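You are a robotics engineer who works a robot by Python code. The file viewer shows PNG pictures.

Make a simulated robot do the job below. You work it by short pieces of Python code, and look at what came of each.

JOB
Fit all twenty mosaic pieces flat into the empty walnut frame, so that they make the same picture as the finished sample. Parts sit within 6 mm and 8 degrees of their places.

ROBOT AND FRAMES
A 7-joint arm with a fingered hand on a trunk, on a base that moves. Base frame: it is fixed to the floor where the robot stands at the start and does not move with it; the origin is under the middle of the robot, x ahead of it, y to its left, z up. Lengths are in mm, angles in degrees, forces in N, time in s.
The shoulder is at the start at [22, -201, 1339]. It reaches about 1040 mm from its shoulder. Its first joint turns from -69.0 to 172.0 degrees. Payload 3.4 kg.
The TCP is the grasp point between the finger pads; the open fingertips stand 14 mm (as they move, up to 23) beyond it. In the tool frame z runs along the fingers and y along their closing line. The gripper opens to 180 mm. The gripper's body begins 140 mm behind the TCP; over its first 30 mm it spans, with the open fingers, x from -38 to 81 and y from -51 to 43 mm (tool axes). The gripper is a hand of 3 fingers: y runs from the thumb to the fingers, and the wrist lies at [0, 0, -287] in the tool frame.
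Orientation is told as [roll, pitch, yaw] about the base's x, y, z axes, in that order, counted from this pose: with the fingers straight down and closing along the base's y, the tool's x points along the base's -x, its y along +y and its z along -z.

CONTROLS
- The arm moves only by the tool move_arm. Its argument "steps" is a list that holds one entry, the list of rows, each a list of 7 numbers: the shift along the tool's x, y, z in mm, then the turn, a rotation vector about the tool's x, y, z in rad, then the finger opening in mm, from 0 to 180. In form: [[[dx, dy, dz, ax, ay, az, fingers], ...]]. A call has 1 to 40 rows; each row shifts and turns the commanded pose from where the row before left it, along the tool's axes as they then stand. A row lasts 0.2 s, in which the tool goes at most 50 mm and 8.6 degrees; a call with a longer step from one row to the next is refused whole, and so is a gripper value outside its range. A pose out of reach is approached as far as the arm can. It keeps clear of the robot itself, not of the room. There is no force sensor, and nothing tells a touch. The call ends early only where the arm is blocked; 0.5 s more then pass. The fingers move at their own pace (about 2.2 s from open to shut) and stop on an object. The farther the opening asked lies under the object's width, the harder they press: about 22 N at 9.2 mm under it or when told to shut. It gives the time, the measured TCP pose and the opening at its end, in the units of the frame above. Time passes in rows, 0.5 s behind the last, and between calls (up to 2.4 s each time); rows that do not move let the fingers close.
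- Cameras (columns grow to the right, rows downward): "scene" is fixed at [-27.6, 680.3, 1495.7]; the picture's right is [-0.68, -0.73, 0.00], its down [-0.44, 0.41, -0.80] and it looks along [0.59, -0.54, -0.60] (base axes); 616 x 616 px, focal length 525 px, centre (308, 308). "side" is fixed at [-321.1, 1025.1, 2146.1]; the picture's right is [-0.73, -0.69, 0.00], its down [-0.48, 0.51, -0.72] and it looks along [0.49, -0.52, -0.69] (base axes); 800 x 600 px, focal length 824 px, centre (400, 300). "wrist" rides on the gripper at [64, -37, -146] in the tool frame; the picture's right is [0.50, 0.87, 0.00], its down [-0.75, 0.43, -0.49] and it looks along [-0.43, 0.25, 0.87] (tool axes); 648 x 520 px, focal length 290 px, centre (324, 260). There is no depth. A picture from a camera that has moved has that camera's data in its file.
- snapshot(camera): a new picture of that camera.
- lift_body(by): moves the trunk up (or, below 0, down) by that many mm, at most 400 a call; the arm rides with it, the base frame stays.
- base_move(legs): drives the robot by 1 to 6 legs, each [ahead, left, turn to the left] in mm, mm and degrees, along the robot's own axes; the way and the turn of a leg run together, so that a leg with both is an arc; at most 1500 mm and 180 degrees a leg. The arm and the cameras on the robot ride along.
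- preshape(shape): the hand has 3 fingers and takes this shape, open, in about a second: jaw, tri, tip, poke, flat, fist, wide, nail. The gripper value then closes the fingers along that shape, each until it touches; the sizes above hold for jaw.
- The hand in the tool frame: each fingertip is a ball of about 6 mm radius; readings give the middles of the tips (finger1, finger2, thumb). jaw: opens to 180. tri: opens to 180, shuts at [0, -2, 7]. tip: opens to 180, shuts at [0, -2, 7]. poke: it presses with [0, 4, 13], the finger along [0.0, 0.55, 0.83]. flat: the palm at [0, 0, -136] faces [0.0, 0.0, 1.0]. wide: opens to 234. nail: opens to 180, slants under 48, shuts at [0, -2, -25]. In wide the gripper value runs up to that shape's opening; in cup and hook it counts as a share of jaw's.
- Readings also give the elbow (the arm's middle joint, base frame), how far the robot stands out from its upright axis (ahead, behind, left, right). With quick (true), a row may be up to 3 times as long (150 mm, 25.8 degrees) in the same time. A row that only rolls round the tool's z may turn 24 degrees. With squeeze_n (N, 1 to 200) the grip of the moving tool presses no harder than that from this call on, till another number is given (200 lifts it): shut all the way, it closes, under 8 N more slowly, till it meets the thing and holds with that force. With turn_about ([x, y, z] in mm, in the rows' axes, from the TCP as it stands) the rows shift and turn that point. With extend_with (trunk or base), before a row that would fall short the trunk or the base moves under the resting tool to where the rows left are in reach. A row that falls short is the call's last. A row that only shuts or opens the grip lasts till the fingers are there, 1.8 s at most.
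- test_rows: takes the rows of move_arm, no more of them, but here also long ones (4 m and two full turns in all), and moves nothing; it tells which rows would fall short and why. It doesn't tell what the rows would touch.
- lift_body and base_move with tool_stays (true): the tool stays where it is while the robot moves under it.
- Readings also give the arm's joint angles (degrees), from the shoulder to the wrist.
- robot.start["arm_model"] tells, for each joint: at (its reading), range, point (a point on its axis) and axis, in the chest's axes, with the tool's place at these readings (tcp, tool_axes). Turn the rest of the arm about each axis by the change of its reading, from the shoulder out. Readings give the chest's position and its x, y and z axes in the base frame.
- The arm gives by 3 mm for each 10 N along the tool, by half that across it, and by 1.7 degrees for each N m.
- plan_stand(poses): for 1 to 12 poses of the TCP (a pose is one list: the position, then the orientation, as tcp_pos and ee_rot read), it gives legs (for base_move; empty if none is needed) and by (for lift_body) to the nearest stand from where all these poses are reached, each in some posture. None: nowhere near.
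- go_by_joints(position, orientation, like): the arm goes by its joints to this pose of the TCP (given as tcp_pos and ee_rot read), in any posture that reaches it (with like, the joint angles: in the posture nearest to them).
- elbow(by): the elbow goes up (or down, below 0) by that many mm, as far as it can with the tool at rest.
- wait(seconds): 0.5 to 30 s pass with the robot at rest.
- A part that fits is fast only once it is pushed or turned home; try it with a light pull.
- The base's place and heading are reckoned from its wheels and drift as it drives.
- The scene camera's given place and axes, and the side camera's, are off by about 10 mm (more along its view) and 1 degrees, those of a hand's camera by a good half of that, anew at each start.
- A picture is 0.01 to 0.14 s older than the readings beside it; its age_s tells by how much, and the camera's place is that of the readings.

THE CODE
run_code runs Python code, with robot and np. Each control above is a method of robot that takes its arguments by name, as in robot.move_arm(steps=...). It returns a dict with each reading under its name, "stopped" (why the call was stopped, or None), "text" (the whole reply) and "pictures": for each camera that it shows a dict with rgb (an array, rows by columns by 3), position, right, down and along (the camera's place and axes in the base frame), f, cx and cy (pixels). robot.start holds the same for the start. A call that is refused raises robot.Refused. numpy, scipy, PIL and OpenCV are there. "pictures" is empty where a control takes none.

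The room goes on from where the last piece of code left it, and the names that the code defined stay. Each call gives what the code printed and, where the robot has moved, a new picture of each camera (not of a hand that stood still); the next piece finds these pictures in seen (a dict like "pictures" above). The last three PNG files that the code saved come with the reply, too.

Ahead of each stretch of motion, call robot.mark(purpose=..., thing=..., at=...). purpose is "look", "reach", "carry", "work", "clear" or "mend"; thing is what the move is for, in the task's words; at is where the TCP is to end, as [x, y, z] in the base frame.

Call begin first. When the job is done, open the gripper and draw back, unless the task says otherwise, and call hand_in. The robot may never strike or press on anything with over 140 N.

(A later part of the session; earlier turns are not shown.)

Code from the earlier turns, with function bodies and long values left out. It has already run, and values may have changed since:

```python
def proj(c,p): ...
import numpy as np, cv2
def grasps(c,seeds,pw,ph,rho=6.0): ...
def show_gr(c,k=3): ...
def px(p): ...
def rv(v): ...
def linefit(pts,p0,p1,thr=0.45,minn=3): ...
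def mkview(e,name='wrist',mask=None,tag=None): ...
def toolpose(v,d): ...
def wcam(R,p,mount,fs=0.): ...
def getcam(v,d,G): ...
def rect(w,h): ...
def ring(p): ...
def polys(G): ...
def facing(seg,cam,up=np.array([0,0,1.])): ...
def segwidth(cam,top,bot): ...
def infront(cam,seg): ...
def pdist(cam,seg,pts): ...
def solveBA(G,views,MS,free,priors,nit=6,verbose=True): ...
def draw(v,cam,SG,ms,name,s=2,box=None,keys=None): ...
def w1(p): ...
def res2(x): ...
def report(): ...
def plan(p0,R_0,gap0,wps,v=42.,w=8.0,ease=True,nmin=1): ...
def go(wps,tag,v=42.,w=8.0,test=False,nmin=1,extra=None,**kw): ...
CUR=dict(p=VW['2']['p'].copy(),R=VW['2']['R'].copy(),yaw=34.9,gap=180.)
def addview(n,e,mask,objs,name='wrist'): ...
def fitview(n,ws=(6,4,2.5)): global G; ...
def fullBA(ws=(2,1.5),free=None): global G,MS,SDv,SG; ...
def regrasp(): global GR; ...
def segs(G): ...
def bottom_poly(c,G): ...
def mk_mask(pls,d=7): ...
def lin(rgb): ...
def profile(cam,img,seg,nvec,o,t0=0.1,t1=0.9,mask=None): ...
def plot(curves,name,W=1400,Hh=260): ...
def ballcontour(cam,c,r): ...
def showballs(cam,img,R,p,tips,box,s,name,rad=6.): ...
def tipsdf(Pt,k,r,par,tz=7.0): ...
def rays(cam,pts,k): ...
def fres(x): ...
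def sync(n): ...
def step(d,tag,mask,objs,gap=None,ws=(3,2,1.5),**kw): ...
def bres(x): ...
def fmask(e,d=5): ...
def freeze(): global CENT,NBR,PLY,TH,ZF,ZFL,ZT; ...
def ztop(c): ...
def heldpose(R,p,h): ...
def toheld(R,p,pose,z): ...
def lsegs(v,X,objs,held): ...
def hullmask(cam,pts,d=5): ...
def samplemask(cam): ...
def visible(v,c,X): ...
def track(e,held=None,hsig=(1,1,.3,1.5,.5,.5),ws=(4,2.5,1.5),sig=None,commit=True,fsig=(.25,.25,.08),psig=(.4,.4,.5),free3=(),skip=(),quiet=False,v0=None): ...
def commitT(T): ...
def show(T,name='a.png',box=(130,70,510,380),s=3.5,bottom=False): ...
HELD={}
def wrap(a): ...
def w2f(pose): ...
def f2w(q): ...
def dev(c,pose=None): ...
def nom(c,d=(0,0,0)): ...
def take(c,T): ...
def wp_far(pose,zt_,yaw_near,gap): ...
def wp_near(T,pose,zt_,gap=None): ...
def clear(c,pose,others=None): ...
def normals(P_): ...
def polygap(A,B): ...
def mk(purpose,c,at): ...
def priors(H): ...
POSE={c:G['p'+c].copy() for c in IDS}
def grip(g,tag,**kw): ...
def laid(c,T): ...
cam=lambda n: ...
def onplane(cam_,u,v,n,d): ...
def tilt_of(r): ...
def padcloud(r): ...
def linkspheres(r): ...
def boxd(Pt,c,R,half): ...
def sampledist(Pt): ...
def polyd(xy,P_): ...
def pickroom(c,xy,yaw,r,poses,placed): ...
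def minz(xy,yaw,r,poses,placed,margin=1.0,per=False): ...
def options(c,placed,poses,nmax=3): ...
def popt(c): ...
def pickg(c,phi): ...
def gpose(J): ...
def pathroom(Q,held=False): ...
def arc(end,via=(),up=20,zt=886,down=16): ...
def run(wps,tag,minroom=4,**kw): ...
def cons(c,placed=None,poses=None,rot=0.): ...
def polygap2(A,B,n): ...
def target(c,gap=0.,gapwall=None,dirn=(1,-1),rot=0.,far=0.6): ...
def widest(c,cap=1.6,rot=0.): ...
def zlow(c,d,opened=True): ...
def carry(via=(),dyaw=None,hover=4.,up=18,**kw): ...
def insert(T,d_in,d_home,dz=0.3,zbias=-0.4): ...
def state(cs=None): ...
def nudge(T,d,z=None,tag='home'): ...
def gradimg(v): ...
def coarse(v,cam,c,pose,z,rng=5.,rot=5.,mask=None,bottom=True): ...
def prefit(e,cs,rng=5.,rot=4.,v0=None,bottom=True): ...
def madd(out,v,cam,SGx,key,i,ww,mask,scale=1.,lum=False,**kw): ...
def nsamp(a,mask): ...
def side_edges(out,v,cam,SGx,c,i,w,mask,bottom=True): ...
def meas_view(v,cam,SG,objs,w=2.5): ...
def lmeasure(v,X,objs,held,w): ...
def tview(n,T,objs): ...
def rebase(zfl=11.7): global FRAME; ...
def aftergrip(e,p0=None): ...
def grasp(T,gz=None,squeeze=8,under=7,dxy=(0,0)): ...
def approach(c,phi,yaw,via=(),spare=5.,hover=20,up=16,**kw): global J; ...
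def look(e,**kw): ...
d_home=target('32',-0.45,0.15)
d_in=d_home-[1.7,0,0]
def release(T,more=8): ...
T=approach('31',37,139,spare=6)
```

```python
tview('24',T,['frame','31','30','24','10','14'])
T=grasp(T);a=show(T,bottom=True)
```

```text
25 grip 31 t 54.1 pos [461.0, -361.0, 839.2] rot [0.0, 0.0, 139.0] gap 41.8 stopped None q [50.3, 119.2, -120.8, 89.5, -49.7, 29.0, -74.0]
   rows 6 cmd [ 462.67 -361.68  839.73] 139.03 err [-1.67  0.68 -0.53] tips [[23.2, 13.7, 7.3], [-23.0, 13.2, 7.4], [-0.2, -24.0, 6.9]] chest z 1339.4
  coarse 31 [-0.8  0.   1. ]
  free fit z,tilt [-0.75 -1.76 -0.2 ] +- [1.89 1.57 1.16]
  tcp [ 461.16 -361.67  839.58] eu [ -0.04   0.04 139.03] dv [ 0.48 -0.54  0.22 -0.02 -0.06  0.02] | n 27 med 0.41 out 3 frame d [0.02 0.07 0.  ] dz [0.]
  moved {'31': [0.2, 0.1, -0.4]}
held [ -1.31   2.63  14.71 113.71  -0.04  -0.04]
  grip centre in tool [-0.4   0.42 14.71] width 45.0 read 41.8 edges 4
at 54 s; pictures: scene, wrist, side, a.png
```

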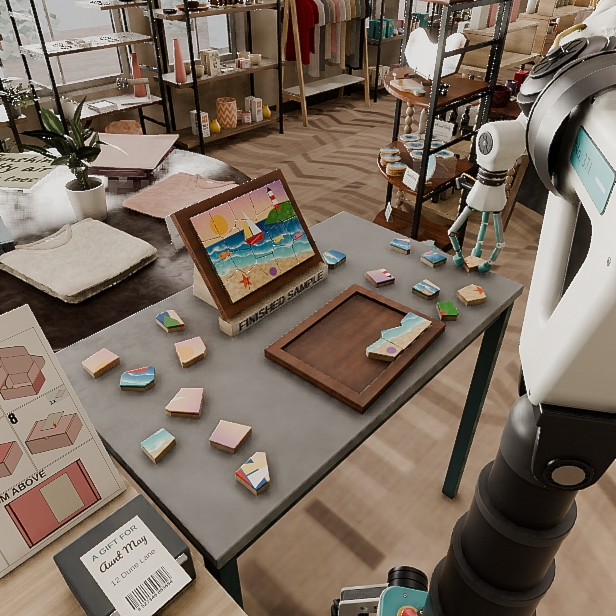

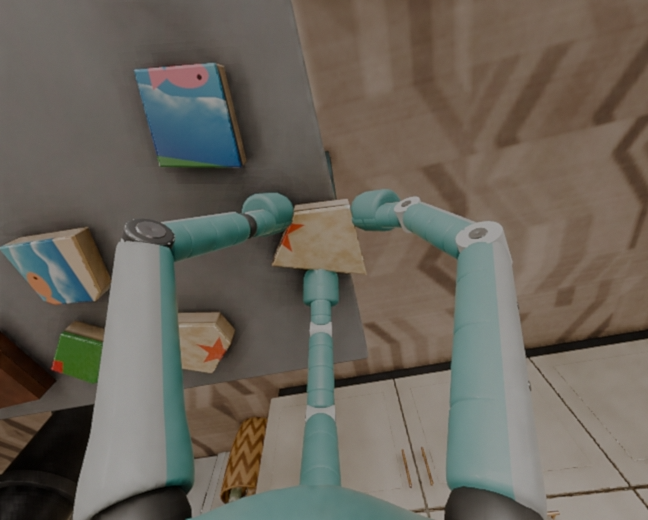

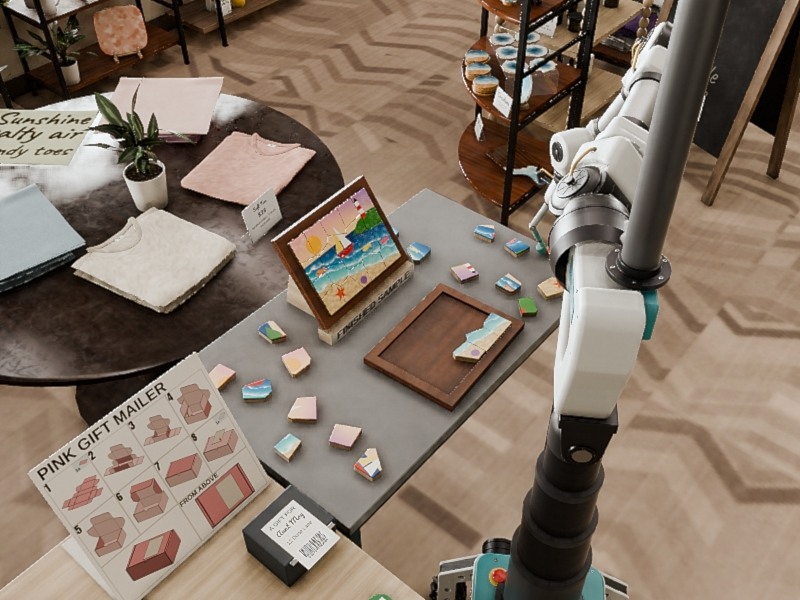

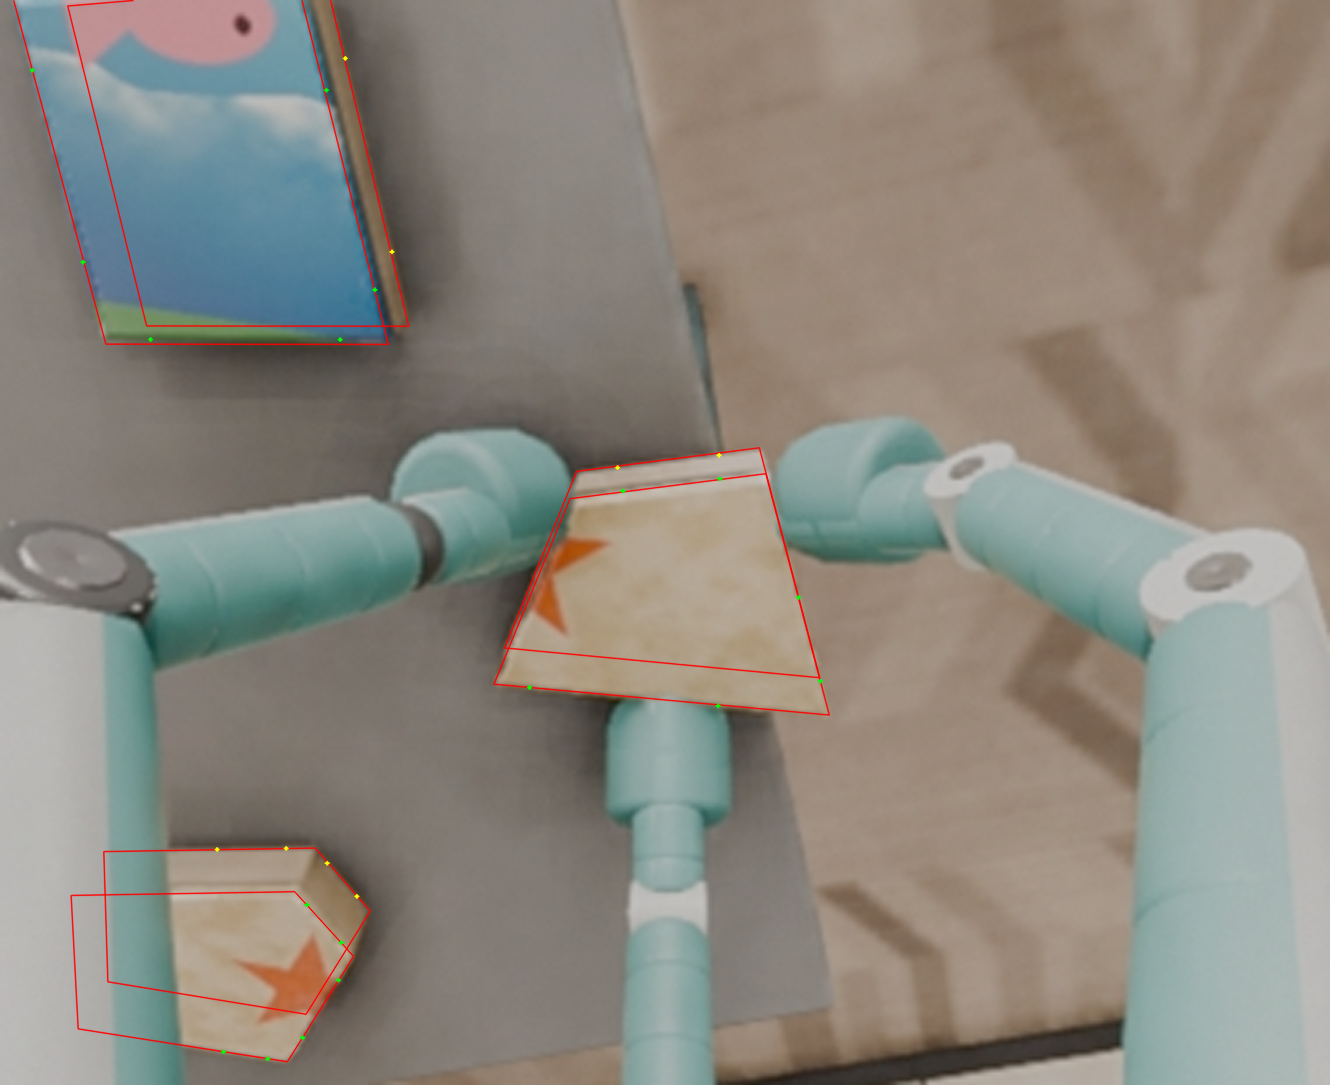

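```python
T=carry()
if T: a=show(T,bottom=True);state()
```

```text
entry [-0.25  1.32  0.  ] gap 1.60 home [ 2.16 -0.28  0.  ]
26 hover 31 t 58.5 pos [384.2, 96.7, 868.3] rot [-0.2, 0.1, 162.4] gap 40.9 stopped None q [18.2, 82.8, -52.3, 137.8, -121.4, 73.5, 19.2]
   rows 15 cmd [386.61  98.51 869.37] 162.48 err [-2.41 -1.81 -1.07] tips [[22.2, 12.5, 6.9], [-22.2, 14.2, 7.7], [-0.2, -24.0, 6.9]] chest z 1339.5
  tcp [385.48  98.15 868.61] eu [ -0.18   0.07 162.46] dv [ 0.32  0.16  0.39 -0.05  0.07 -0.  ] | n 33 med 0.47 out 0 frame d [-0.08  0.02 -0.03] dz [0.25]
  held [ -0.43   2.67  14.25 115.21  -0.6   -0.75] +- [0.17 0.18 0.45 0.34 0.52 0.5 ] change [ 0.88  0.04 -0.46  1.5  -0.56 -0.71] edges 3 
   world [384.3   95.77 -82.32] top 854.35 lean [0.78 0.19]
  moved {'34': [-0.0, -0.4, -0.2]}
  dev [0.4  1.05 1.51] gaps {'32': 1.18, 'B': 0.48} bottom over floor 17.8
   34 dev [ 1.09 -0.71 -0.03] {'R': -0.64, 'B': -0.44, '33': -0.34}
   33 dev [ 1.81 -1.09  0.25] {'34': -0.34, 'B': -0.93, '32': 0.48}
   32 dev [1.4  1.11 1.27] {'33': 0.48, 'B': 1.2}
at 58 s; pictures: scene, wrist, side, a.png
```

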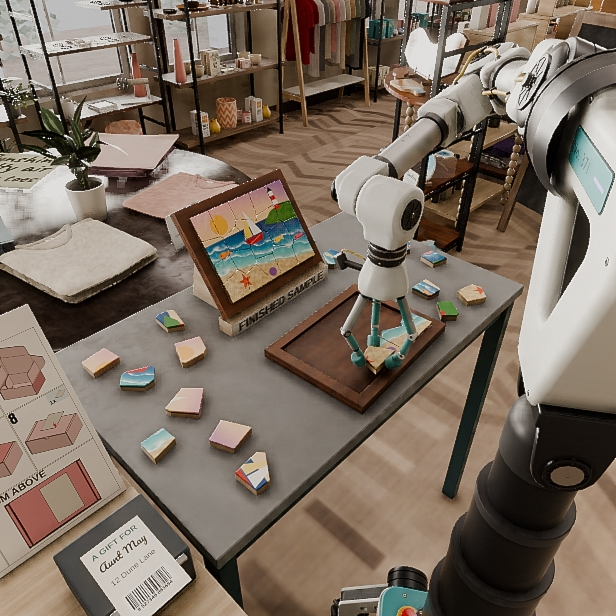

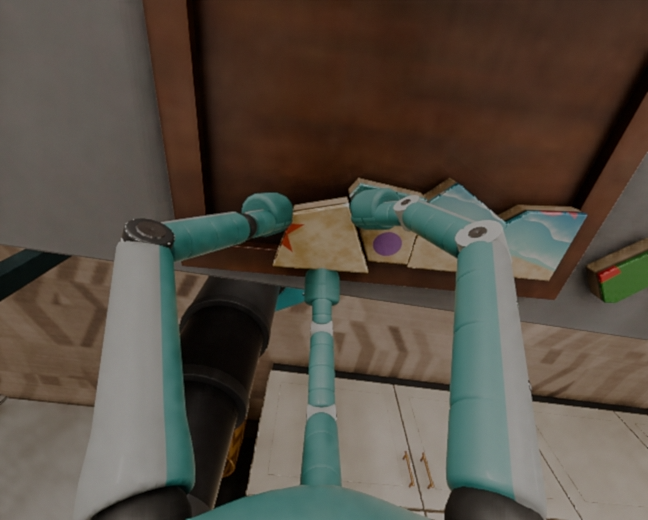

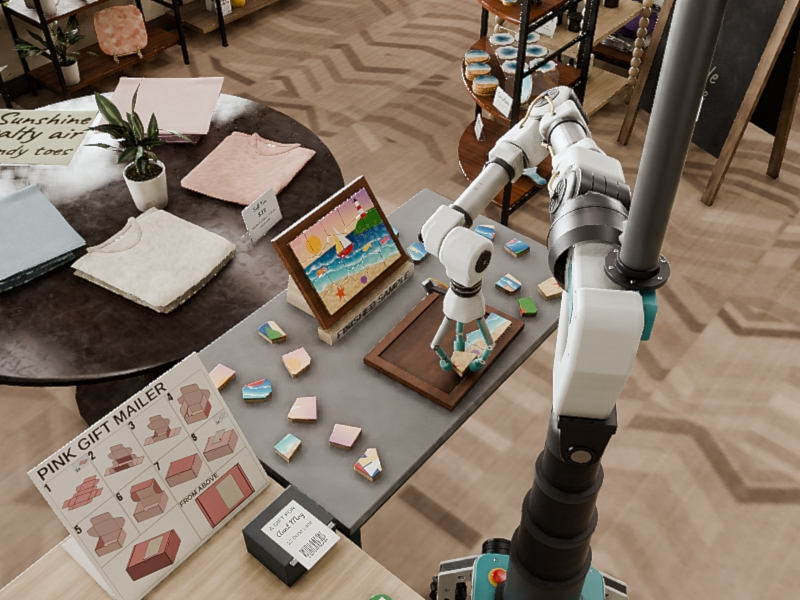

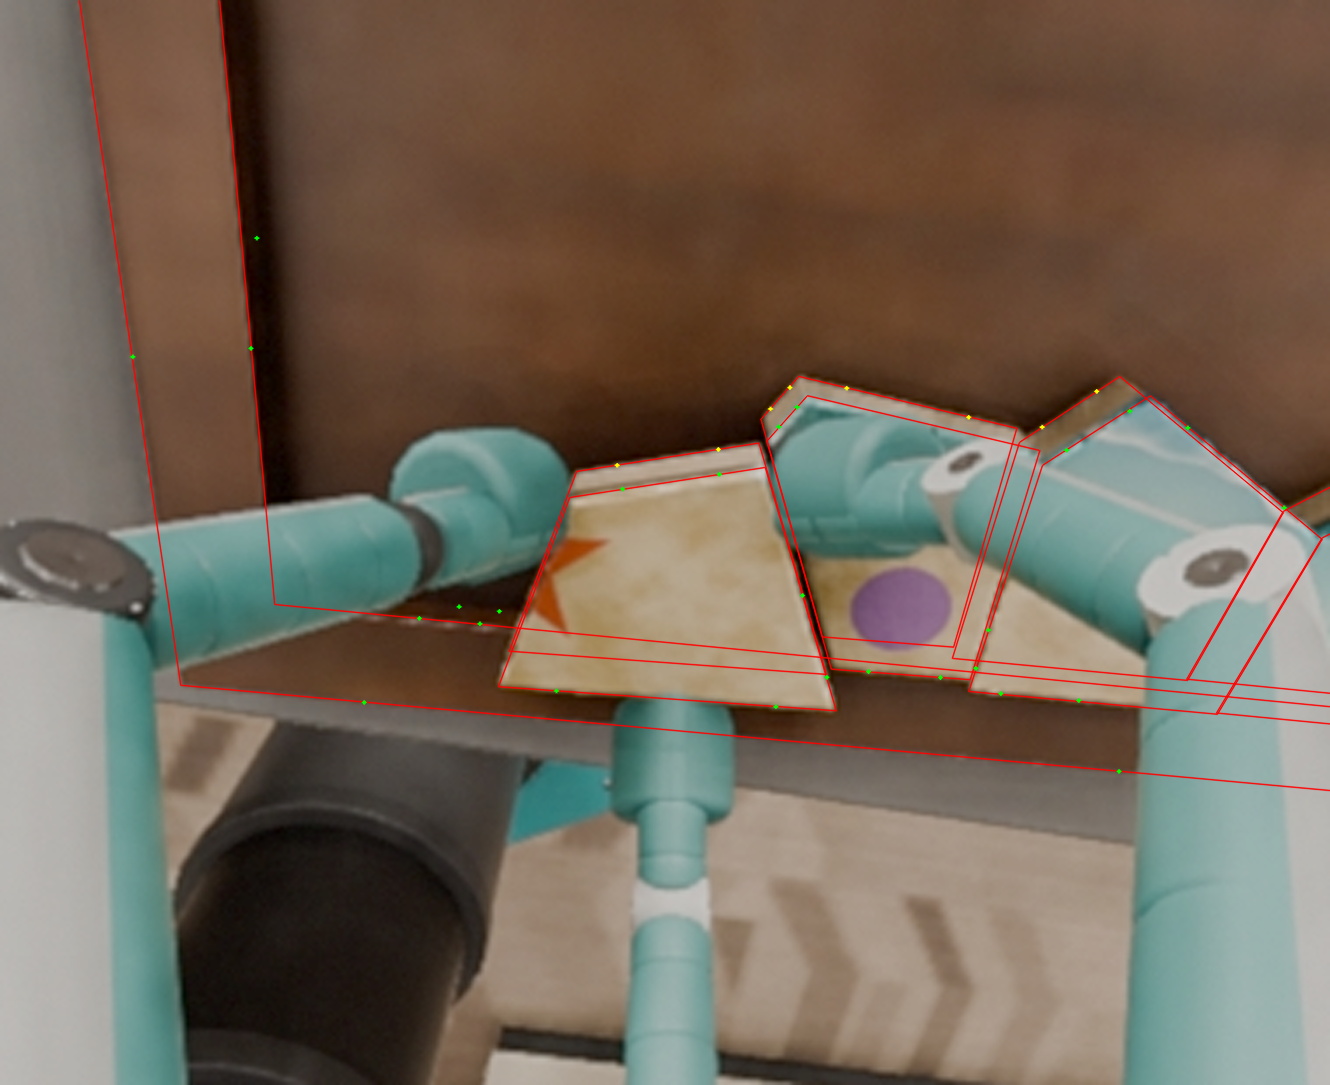

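```python
_se=side_edges
def side_edges(out,v,cam,SGx,c,i,w,mask,bottom=True):
    sg=SGx['t'+c][i]
    if infront(cam,sg) and facing(sg,cam)>0:
        sw=segwidth(cam,sg,SGx['b'+c][i])
        if 0.4<=sw<=1.5:
            o=[];mid={'m':((sg+SGx['b'+c][i])/2)[None]}
            if madd(o,v,cam,mid,'m',0,w,mask,1.3+1.5*sw):
                a=proj(cam,sg);t=a[1]-a[0];t/=np.hypot(*t);out.append(('t'+c,i,o[0][2]-np.array([t[1],-t[0]])*sw/2,o[0][3],o[0][4]))
            return
    _se(out,v,cam,SGx,c,i,w,mask,bottom)
T=look(T['e'])
d_home=target('31',-1.4,0.1);d_in=target('31',1.0,0.1);print(d_in,d_home)
T=insert(T,d_in,d_home,dz=0.2,zbias=-0.2);state();a=show(T,bottom=True)
```

```text
tcp [385.46  98.11 868.62] eu [ -0.2    0.08 162.46] dv [ 0.3   0.13  0.4  -0.04  0.06 -0.  ] | n 34 med 0.45 out 0 frame d [-0.03  0.   -0.01] dz [0.13]
  held [ -0.34   2.52  13.94 115.24  -0.67  -0.69] +- [0.16 0.16 0.42 0.34 0.51 0.49] change [ 0.09 -0.14 -0.31  0.03 -0.07  0.07] edges 4 
   world [384.41  95.85 -82.29] top 854.67 lean [0.72 0.26]
  moved {}
  dev [0.34 1.19 1.55] gaps {'32': 1.19, 'B': 0.61} bottom over floor 18.1
[ 0.8  -0.18  0.  ] [ 3.4  -0.18  0.  ]
release top 848.1 drop 11.6
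27 in 31 t 59.5 pos [382.8, 94.5, 862.7] rot [-0.2, -0.2, 161.1] gap 41.0 stopped None q [17.4, 82.8, -52.7, 137.4, -122.3, 72.5, 20.6]
   rows 3 tips [[22.2, 12.5, 6.9], [-22.2, 14.2, 7.7], [0.3, -26.1, 7.2]]
  tcp [384.01  95.02 862.36] eu [ -0.19  -0.05 161.01] dv [ 0.71  0.26 -0.36 -0.04  0.01 -0.1 ] | n 35 med 0.51 out 0 frame d [-0.16 -0.04  0.03] dz [0.21]
  held [ -0.36   2.31  13.86 115.35  -0.67  -0.66] +- [0.16 0.15 0.41 0.34 0.51 0.49] change [-0.02 -0.22 -0.08  0.1  -0.    0.03] edges 4 
   world [382.92  93.   -83.64] top 848.49 lean [0.83 0.22]
  moved {}
  dev [ 2.96 -0.4   0.17] gaps {'32': -0.57, 'B': -0.22} bottom over floor 11.9
   34 dev [ 1.13 -0.47 -0.04] {'R': -0.69, 'B': -0.21, '33': -0.53}
   33 dev [ 2.07 -0.97  0.1 ] {'34': -0.53, 'B': -0.75, '32': 0.49}
   32 dev [1.62 1.12 1.22] {'33': 0.49, 'B': 1.21}
at 60 s; pictures: scene, wrist, side, a.png
```

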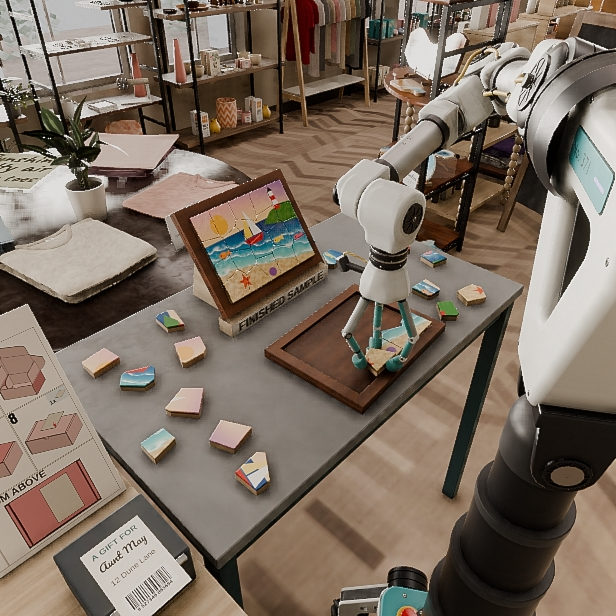

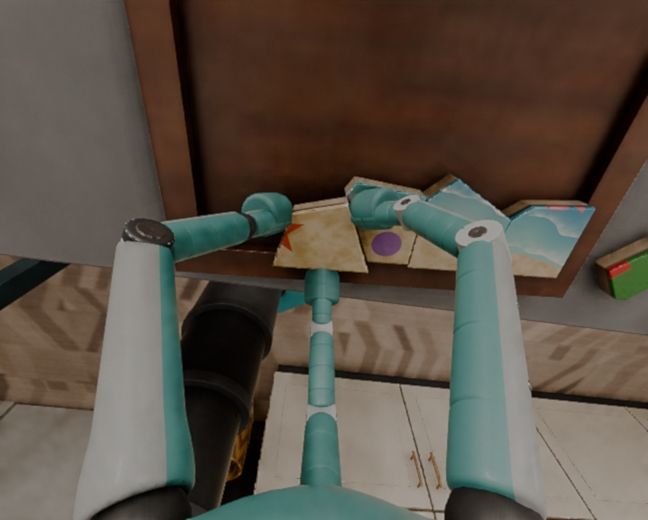

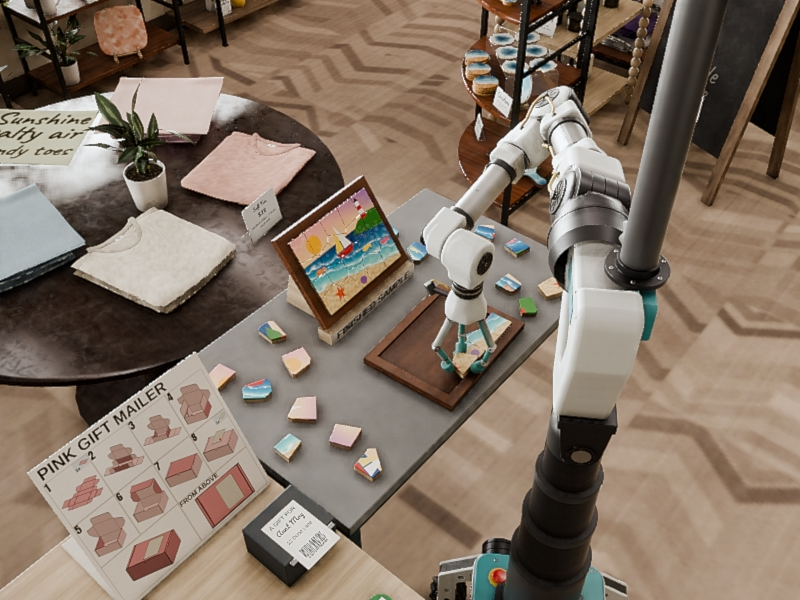

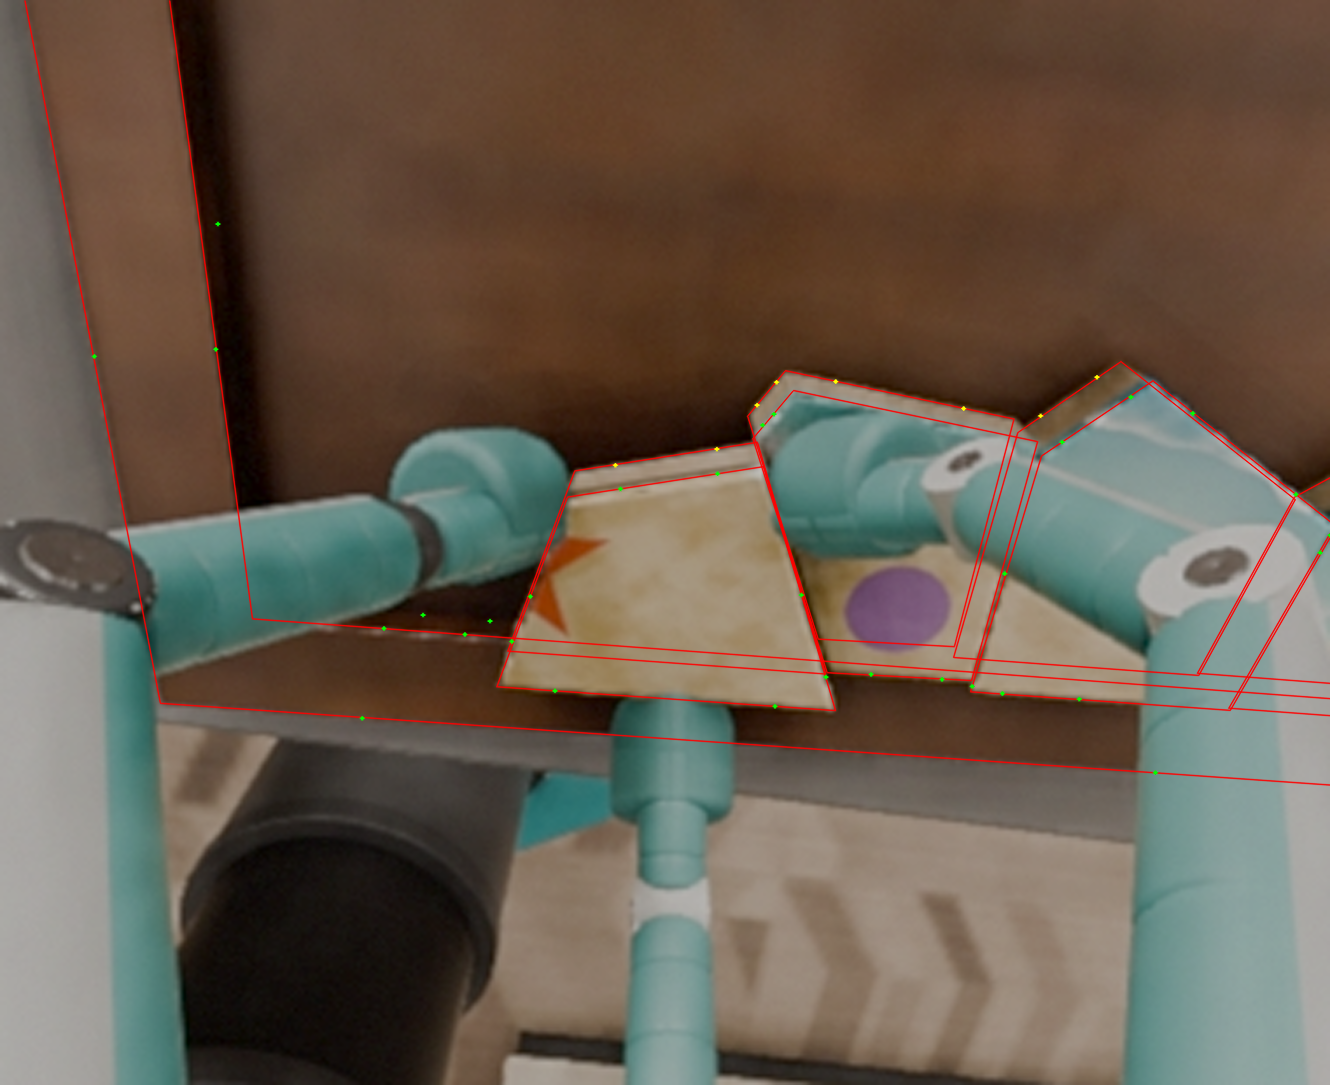

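```python
def take(c,T):
    HELD.update(c=c,h=toheld(T['R'],T['p'],POSE[c],ztop(c)));HELD['h0']=HELD['h'].copy();print('held',HELD['h'])
def look(e,**kw):
    c=J['c'];kw.setdefault('hsig',(1,1,.3,1.5,.6,.6));kw.setdefault('ws',(3,2,1.5))
    h=HELD['h'];dz=HELD['h0'][2]-h[2];h[:3]+=dz*np.array([-0.41,0.24,1]);h[4:]=(h[4:]+HELD['h0'][4:])/2
    T=track(e,held=c,**kw);print('  dev',dev(c,T['hw']),'gaps',clear(c,T['hw']),'bottom over floor %.1f'%(T['hz']-TH-ZT-ZFL));return T
HELD['h0']=np.array([-1.31,2.63,14.71,113.71,-0.04,-0.04])
T=look(T['e'])
T=nudge(T,(3.25,0.25,0),T['hz']-0.2);state()
```

```text
tcp [383.94  94.93 862.41] eu [ -0.21  -0.07 161.03] dv [ 0.65  0.18 -0.31 -0.01  0.03 -0.08] | n 36 med 0.54 out 0 frame d [-0.1  -0.01  0.03] dz [0.24]
  held [ -0.57   2.47  14.46 115.37  -0.76  -0.87] +- [0.12 0.13 0.26 0.32 0.46 0.42] change [ 0.14 -0.04 -0.25  0.02 -0.4  -0.52] edges 4 
   world [382.6   92.84 -83.6 ] top 847.93 lean [1.07 0.21]
  moved {}
  dev [ 3.05 -0.62  0.18] gaps {'32': -0.51, 'B': -0.45} bottom over floor 11.4
28 home 31 t 60.0 pos [383.3, 94.5, 862.7] rot [-0.2, -0.2, 161.1] gap 41.0 stopped None q [17.5, 82.8, -52.7, 137.3, -122.2, 72.5, 20.5]
   rows 1 cmd [386.54  95.18 862.43] 160.75 err [-3.24 -0.68  0.27] tips [[22.2, 12.5, 6.9], [-22.3, 13.2, 7.4], [-0.4, -25.4, 7.6]] chest z 1339.5
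  tcp [384.54  95.09 862.4 ] eu [ -0.17  -0.14 161.02] dv [ 0.18 -0.2   0.12  0.01  0.06 -0.  ] | n 35 med 0.52 out 0 frame d [ 0.01  0.04 -0.  ] dz [0.06]
  held [ -0.83   2.46  14.46 114.55  -0.8   -0.88] +- [0.12 0.12 0.26 0.32 0.46 0.42] change [-0.16 -0.07 -0.25 -0.82 -0.4  -0.42] edges 4 
   world [382.94  93.09 -84.43] top 847.94 lean [1.17 0.26]
  moved {}
  dev [ 2.89 -0.27 -0.65] gaps {'32': -0.82, 'B': -0.35} bottom over floor 11.4
   34 dev [ 1.25 -0.45  0.01] {'R': -0.79, 'B': -0.17, '33': -0.6}
   33 dev [ 2.27 -1.04  0.1 ] {'34': -0.6, 'B': -0.8, '32': 0.67}
   32 dev [1.61 1.17 1.28] {'33': 0.67, 'B': 1.25}
at 60 s; pictures: scene, wrist, side
```

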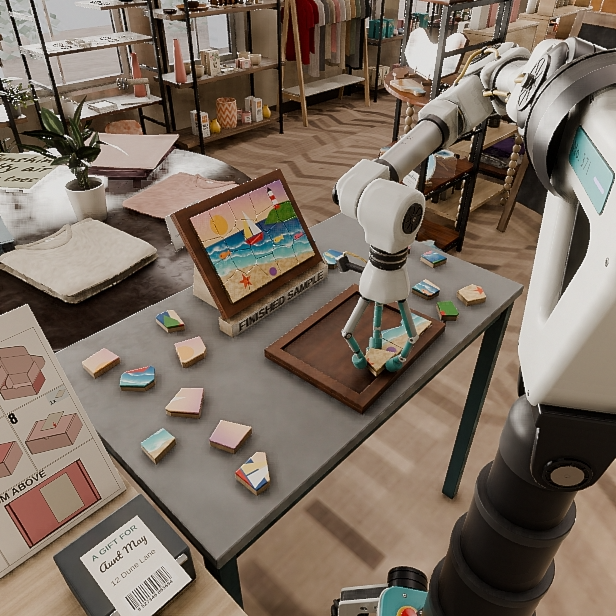

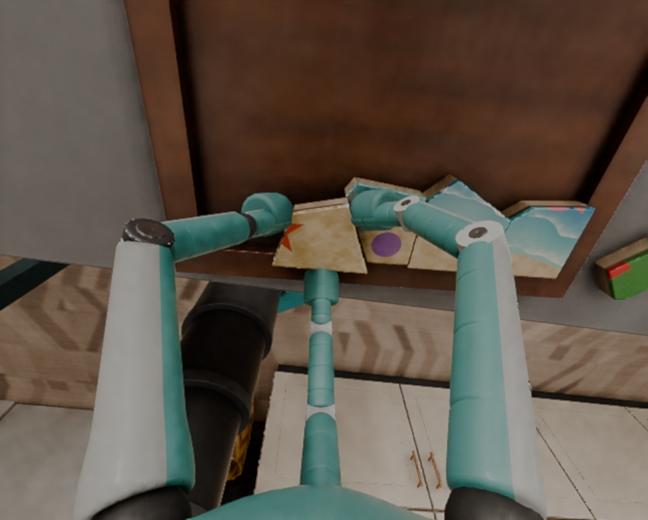

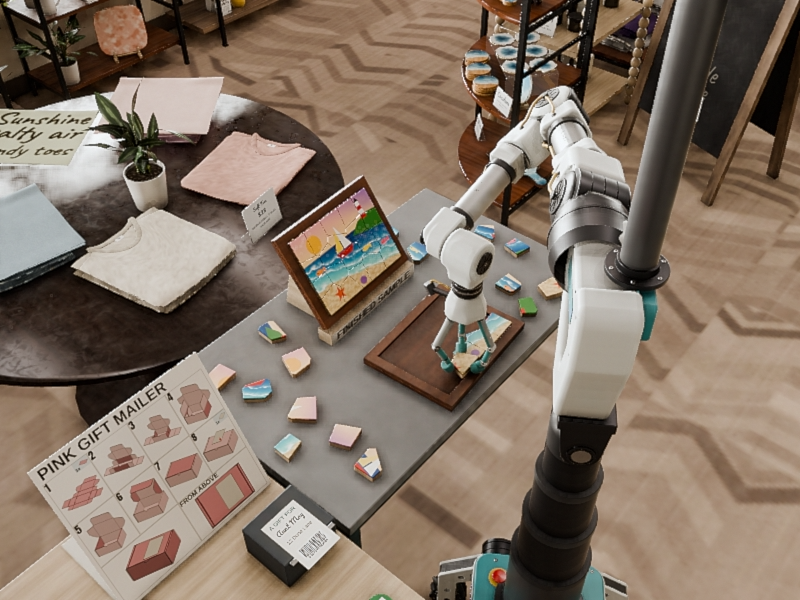

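```python
T=nudge(T,(2.4,0.55,0),T['hz']);state()
cl=clear('31',T['hw'])
if cl['B']>-0.05:
    T=release(T);state()
a=show(T)
```

```text
29 home 31 t 60.6 pos [385.5, 97.0, 860.5] rot [-0.1, -0.1, 161.5] gap 41.0 stopped None q [17.6, 82.7, -52.6, 137.0, -121.9, 72.5, 19.8]
   rows 1 cmd [387.28  95.77 862.43] 161.39 err [-1.78  1.23 -1.93] tips [[22.2, 12.5, 6.9], [-22.3, 13.2, 7.4], [-0.4, -25.4, 7.6]] chest z 1339.5
  tcp [385.89  95.99 862.23] eu [ -0.12  -0.11 161.51] dv [ 0.46 -0.9   0.89 -0.05  0.05  0.  ] | n 34 med 0.60 out 0 frame d [-0.02  0.06  0.01] dz [0.03]
  held [ -0.83   2.52  14.51 114.47  -0.8   -0.95] +- [0.12 0.13 0.27 0.32 0.46 0.42] change [ 0.1   0.01 -0.2  -0.08 -0.38 -0.49] edges 4 
   world [384.29  93.89 -84.02] top 847.72 lean [1.21 0.31]
  moved {'32': [0.2, 0.0, -0.4]}
  dev [ 2.28  1.17 -0.24] gaps {'32': -0.44, 'B': 1.32} bottom over floor 11.1
   34 dev [ 1.26 -0.55  0.07] {'R': -0.82, 'B': -0.3, '33': -0.45}
   33 dev [ 2.16 -1.13 -0.  ] {'34': -0.45, 'B': -0.85, '32': 0.64}
   32 dev [1.67 1.34 0.89] {'33': 0.64, 'B': 1.48}
30 open 31 t 61.5 pos [385.5, 97.2, 860.6] rot [-0.1, -0.1, 161.5] gap 47.6 stopped None q [17.6, 82.7, -52.6, 137.0, -121.9, 72.5, 19.7]
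   tips [[25.4, 15.2, 6.4], [-25.9, 15.1, 6.6], [0.2, -29.3, 7.1]]
  free fit [ 0.11  3.67 -0.81] z,tilt [ 7.04 19.04  0.33] +- [1.68 1.5  1.38] dz [0.03]
  tcp [385.69  96.23 862.23] eu [ -0.16  -0.05 161.54] dv [ 0.28 -0.86  0.8  -0.04 -0.01  0.02] | n 35 med 0.61 out 0 frame d [-0.09  0.01  0.01] dz [0.06]
  moved {'31': [2.2, 2.3, -1.3], '32': [0.5, -0.3, 0.7]}
   31 dev [ 0.26  3.67 -1.56] {'32': 0.33, 'B': 3.11}
   34 dev [ 1.19 -0.62 -0.02] {'R': -0.73, 'B': -0.35, '33': -0.26}
   33 dev [ 1.83 -1.07  0.2 ] {'34': -0.26, 'B': -0.88, '32': -0.35}
   32 dev [2.08 1.84 1.63] {'33': -0.35, 'B': 1.87, '31': 0.33}
   31 dev [ 0.26  3.67 -1.56] {'32': 0.33, 'B': 3.11}
at 62 s; pictures: scene, wrist, side, a.png
```

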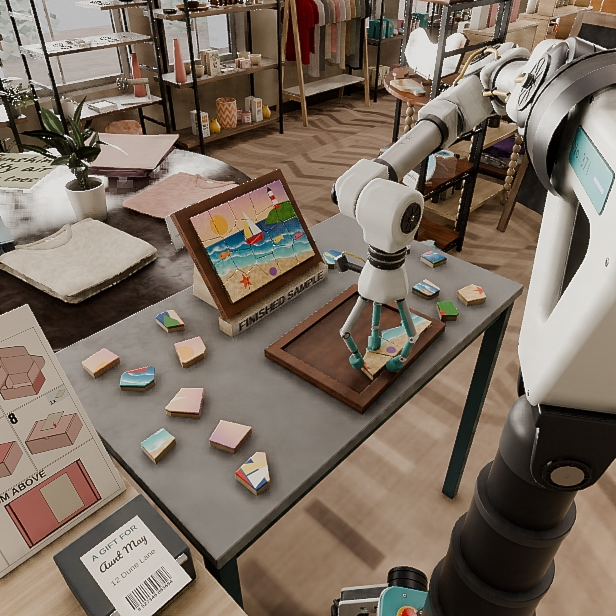

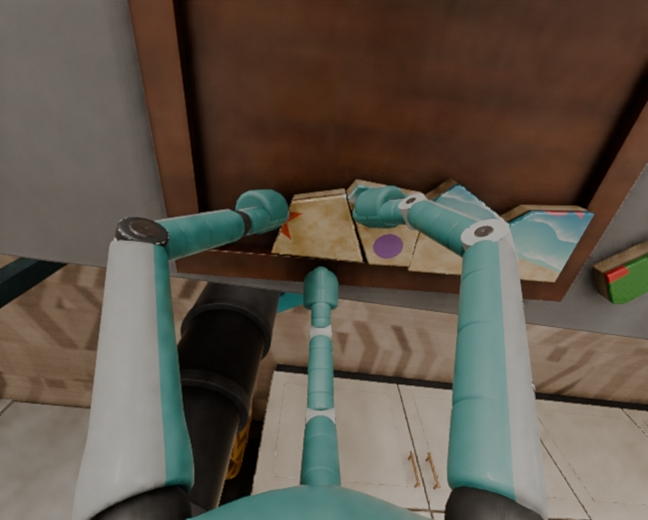

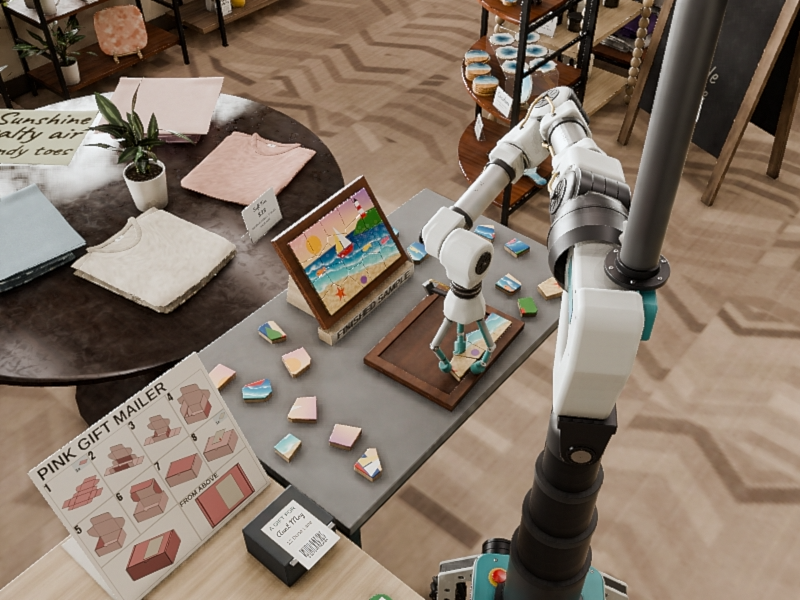

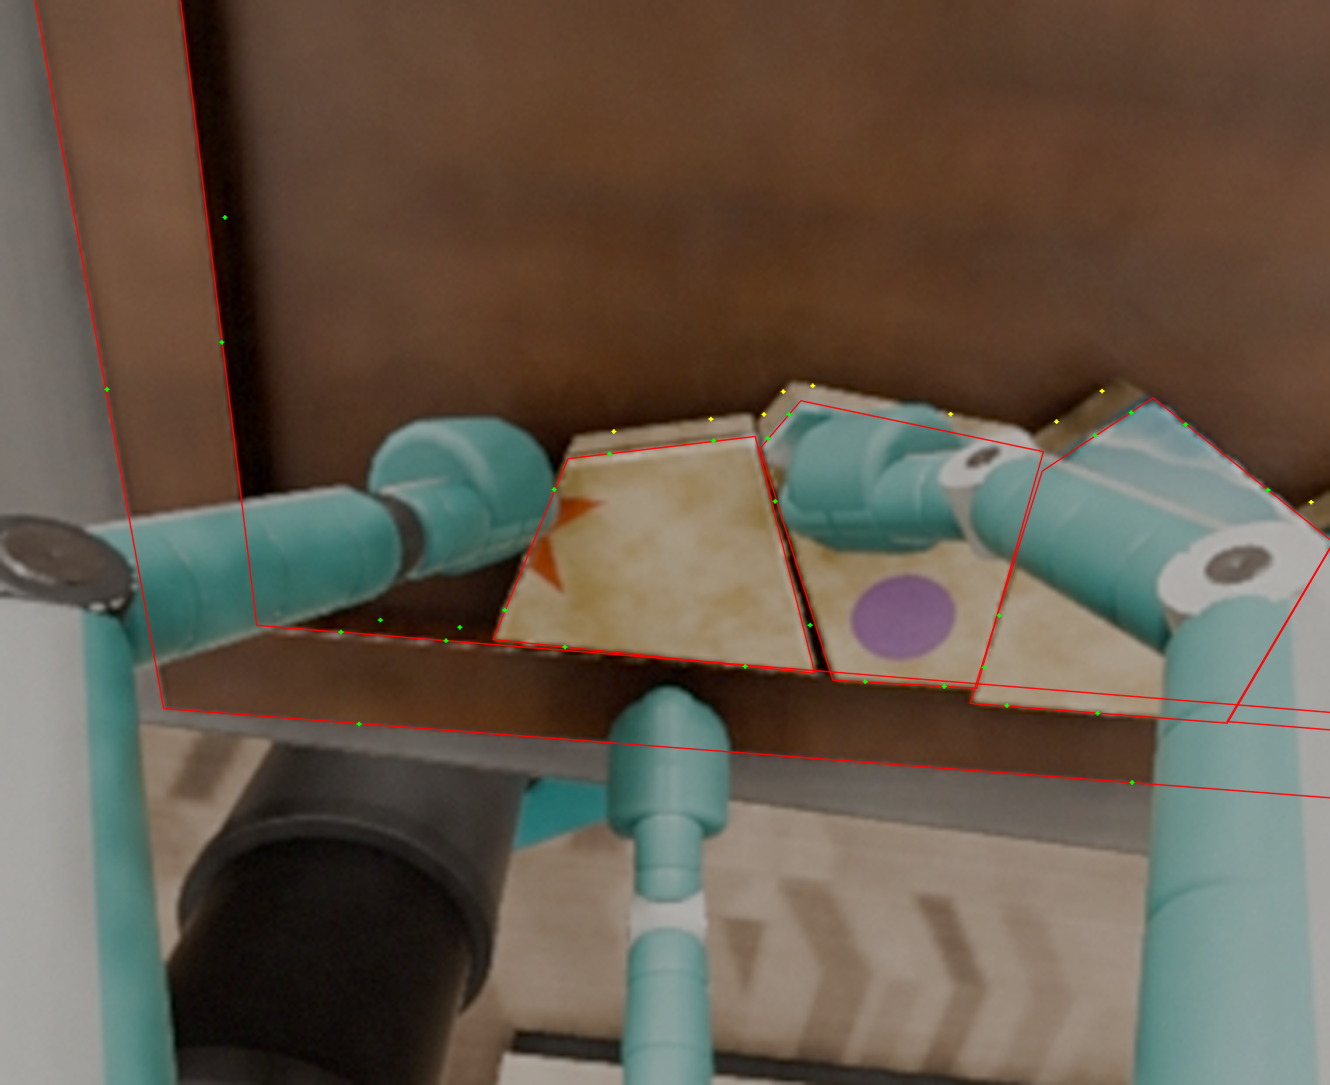

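```python
show_gr('30',2)
T=approach('30',46,141,spare=6)
if T: a=show(T,bottom=True);print(T['e']['elbow'])
```

```text
30 score 26 phi 46 r 35.6 mg 4.7 need 3 [-1.4   1.52] [ 5.1 14.  16. ]
30 score 28 phi 6 r 32.8 mg 9.2 need 8 [-0.51 -2.72] [23.44 20.91 24.  ]
room (np.float64(10.330290618593425), '10') yaw 140.9549847549364 open 71.15744582883981
31 above 30 t 64.9 pos [388.5, -246.0, 860.8] rot [0.1, -0.2, 141.2] gap 71.9 stopped None q [25.8, 122.3, -107.5, 114.3, -65.8, 11.5, -50.4]
   rows 11 cmd [ 391.62 -245.28  861.08] 140.95 err [-3.12 -0.72 -0.28] tips [[36.4, 21.6, 6.9], [-36.0, 20.4, 6.5], [-0.8, -42.2, 6.9]] chest z 1340.4
  coarse 30 [ 0.  -0.4  0. ]
  tcp [ 389.51 -245.5   861.81] eu [  0.16  -0.07 141.21] dv [ 1.15 -0.08  0.36 -0.07 -0.04  0.04] | n 28 med 0.44 out 2 frame d [0.01 0.06 0.02] dz [0.25]
  moved {}
[300.4, -276.5, 1499.3]
at 65 s; pictures: scene, wrist, side, a.png
```

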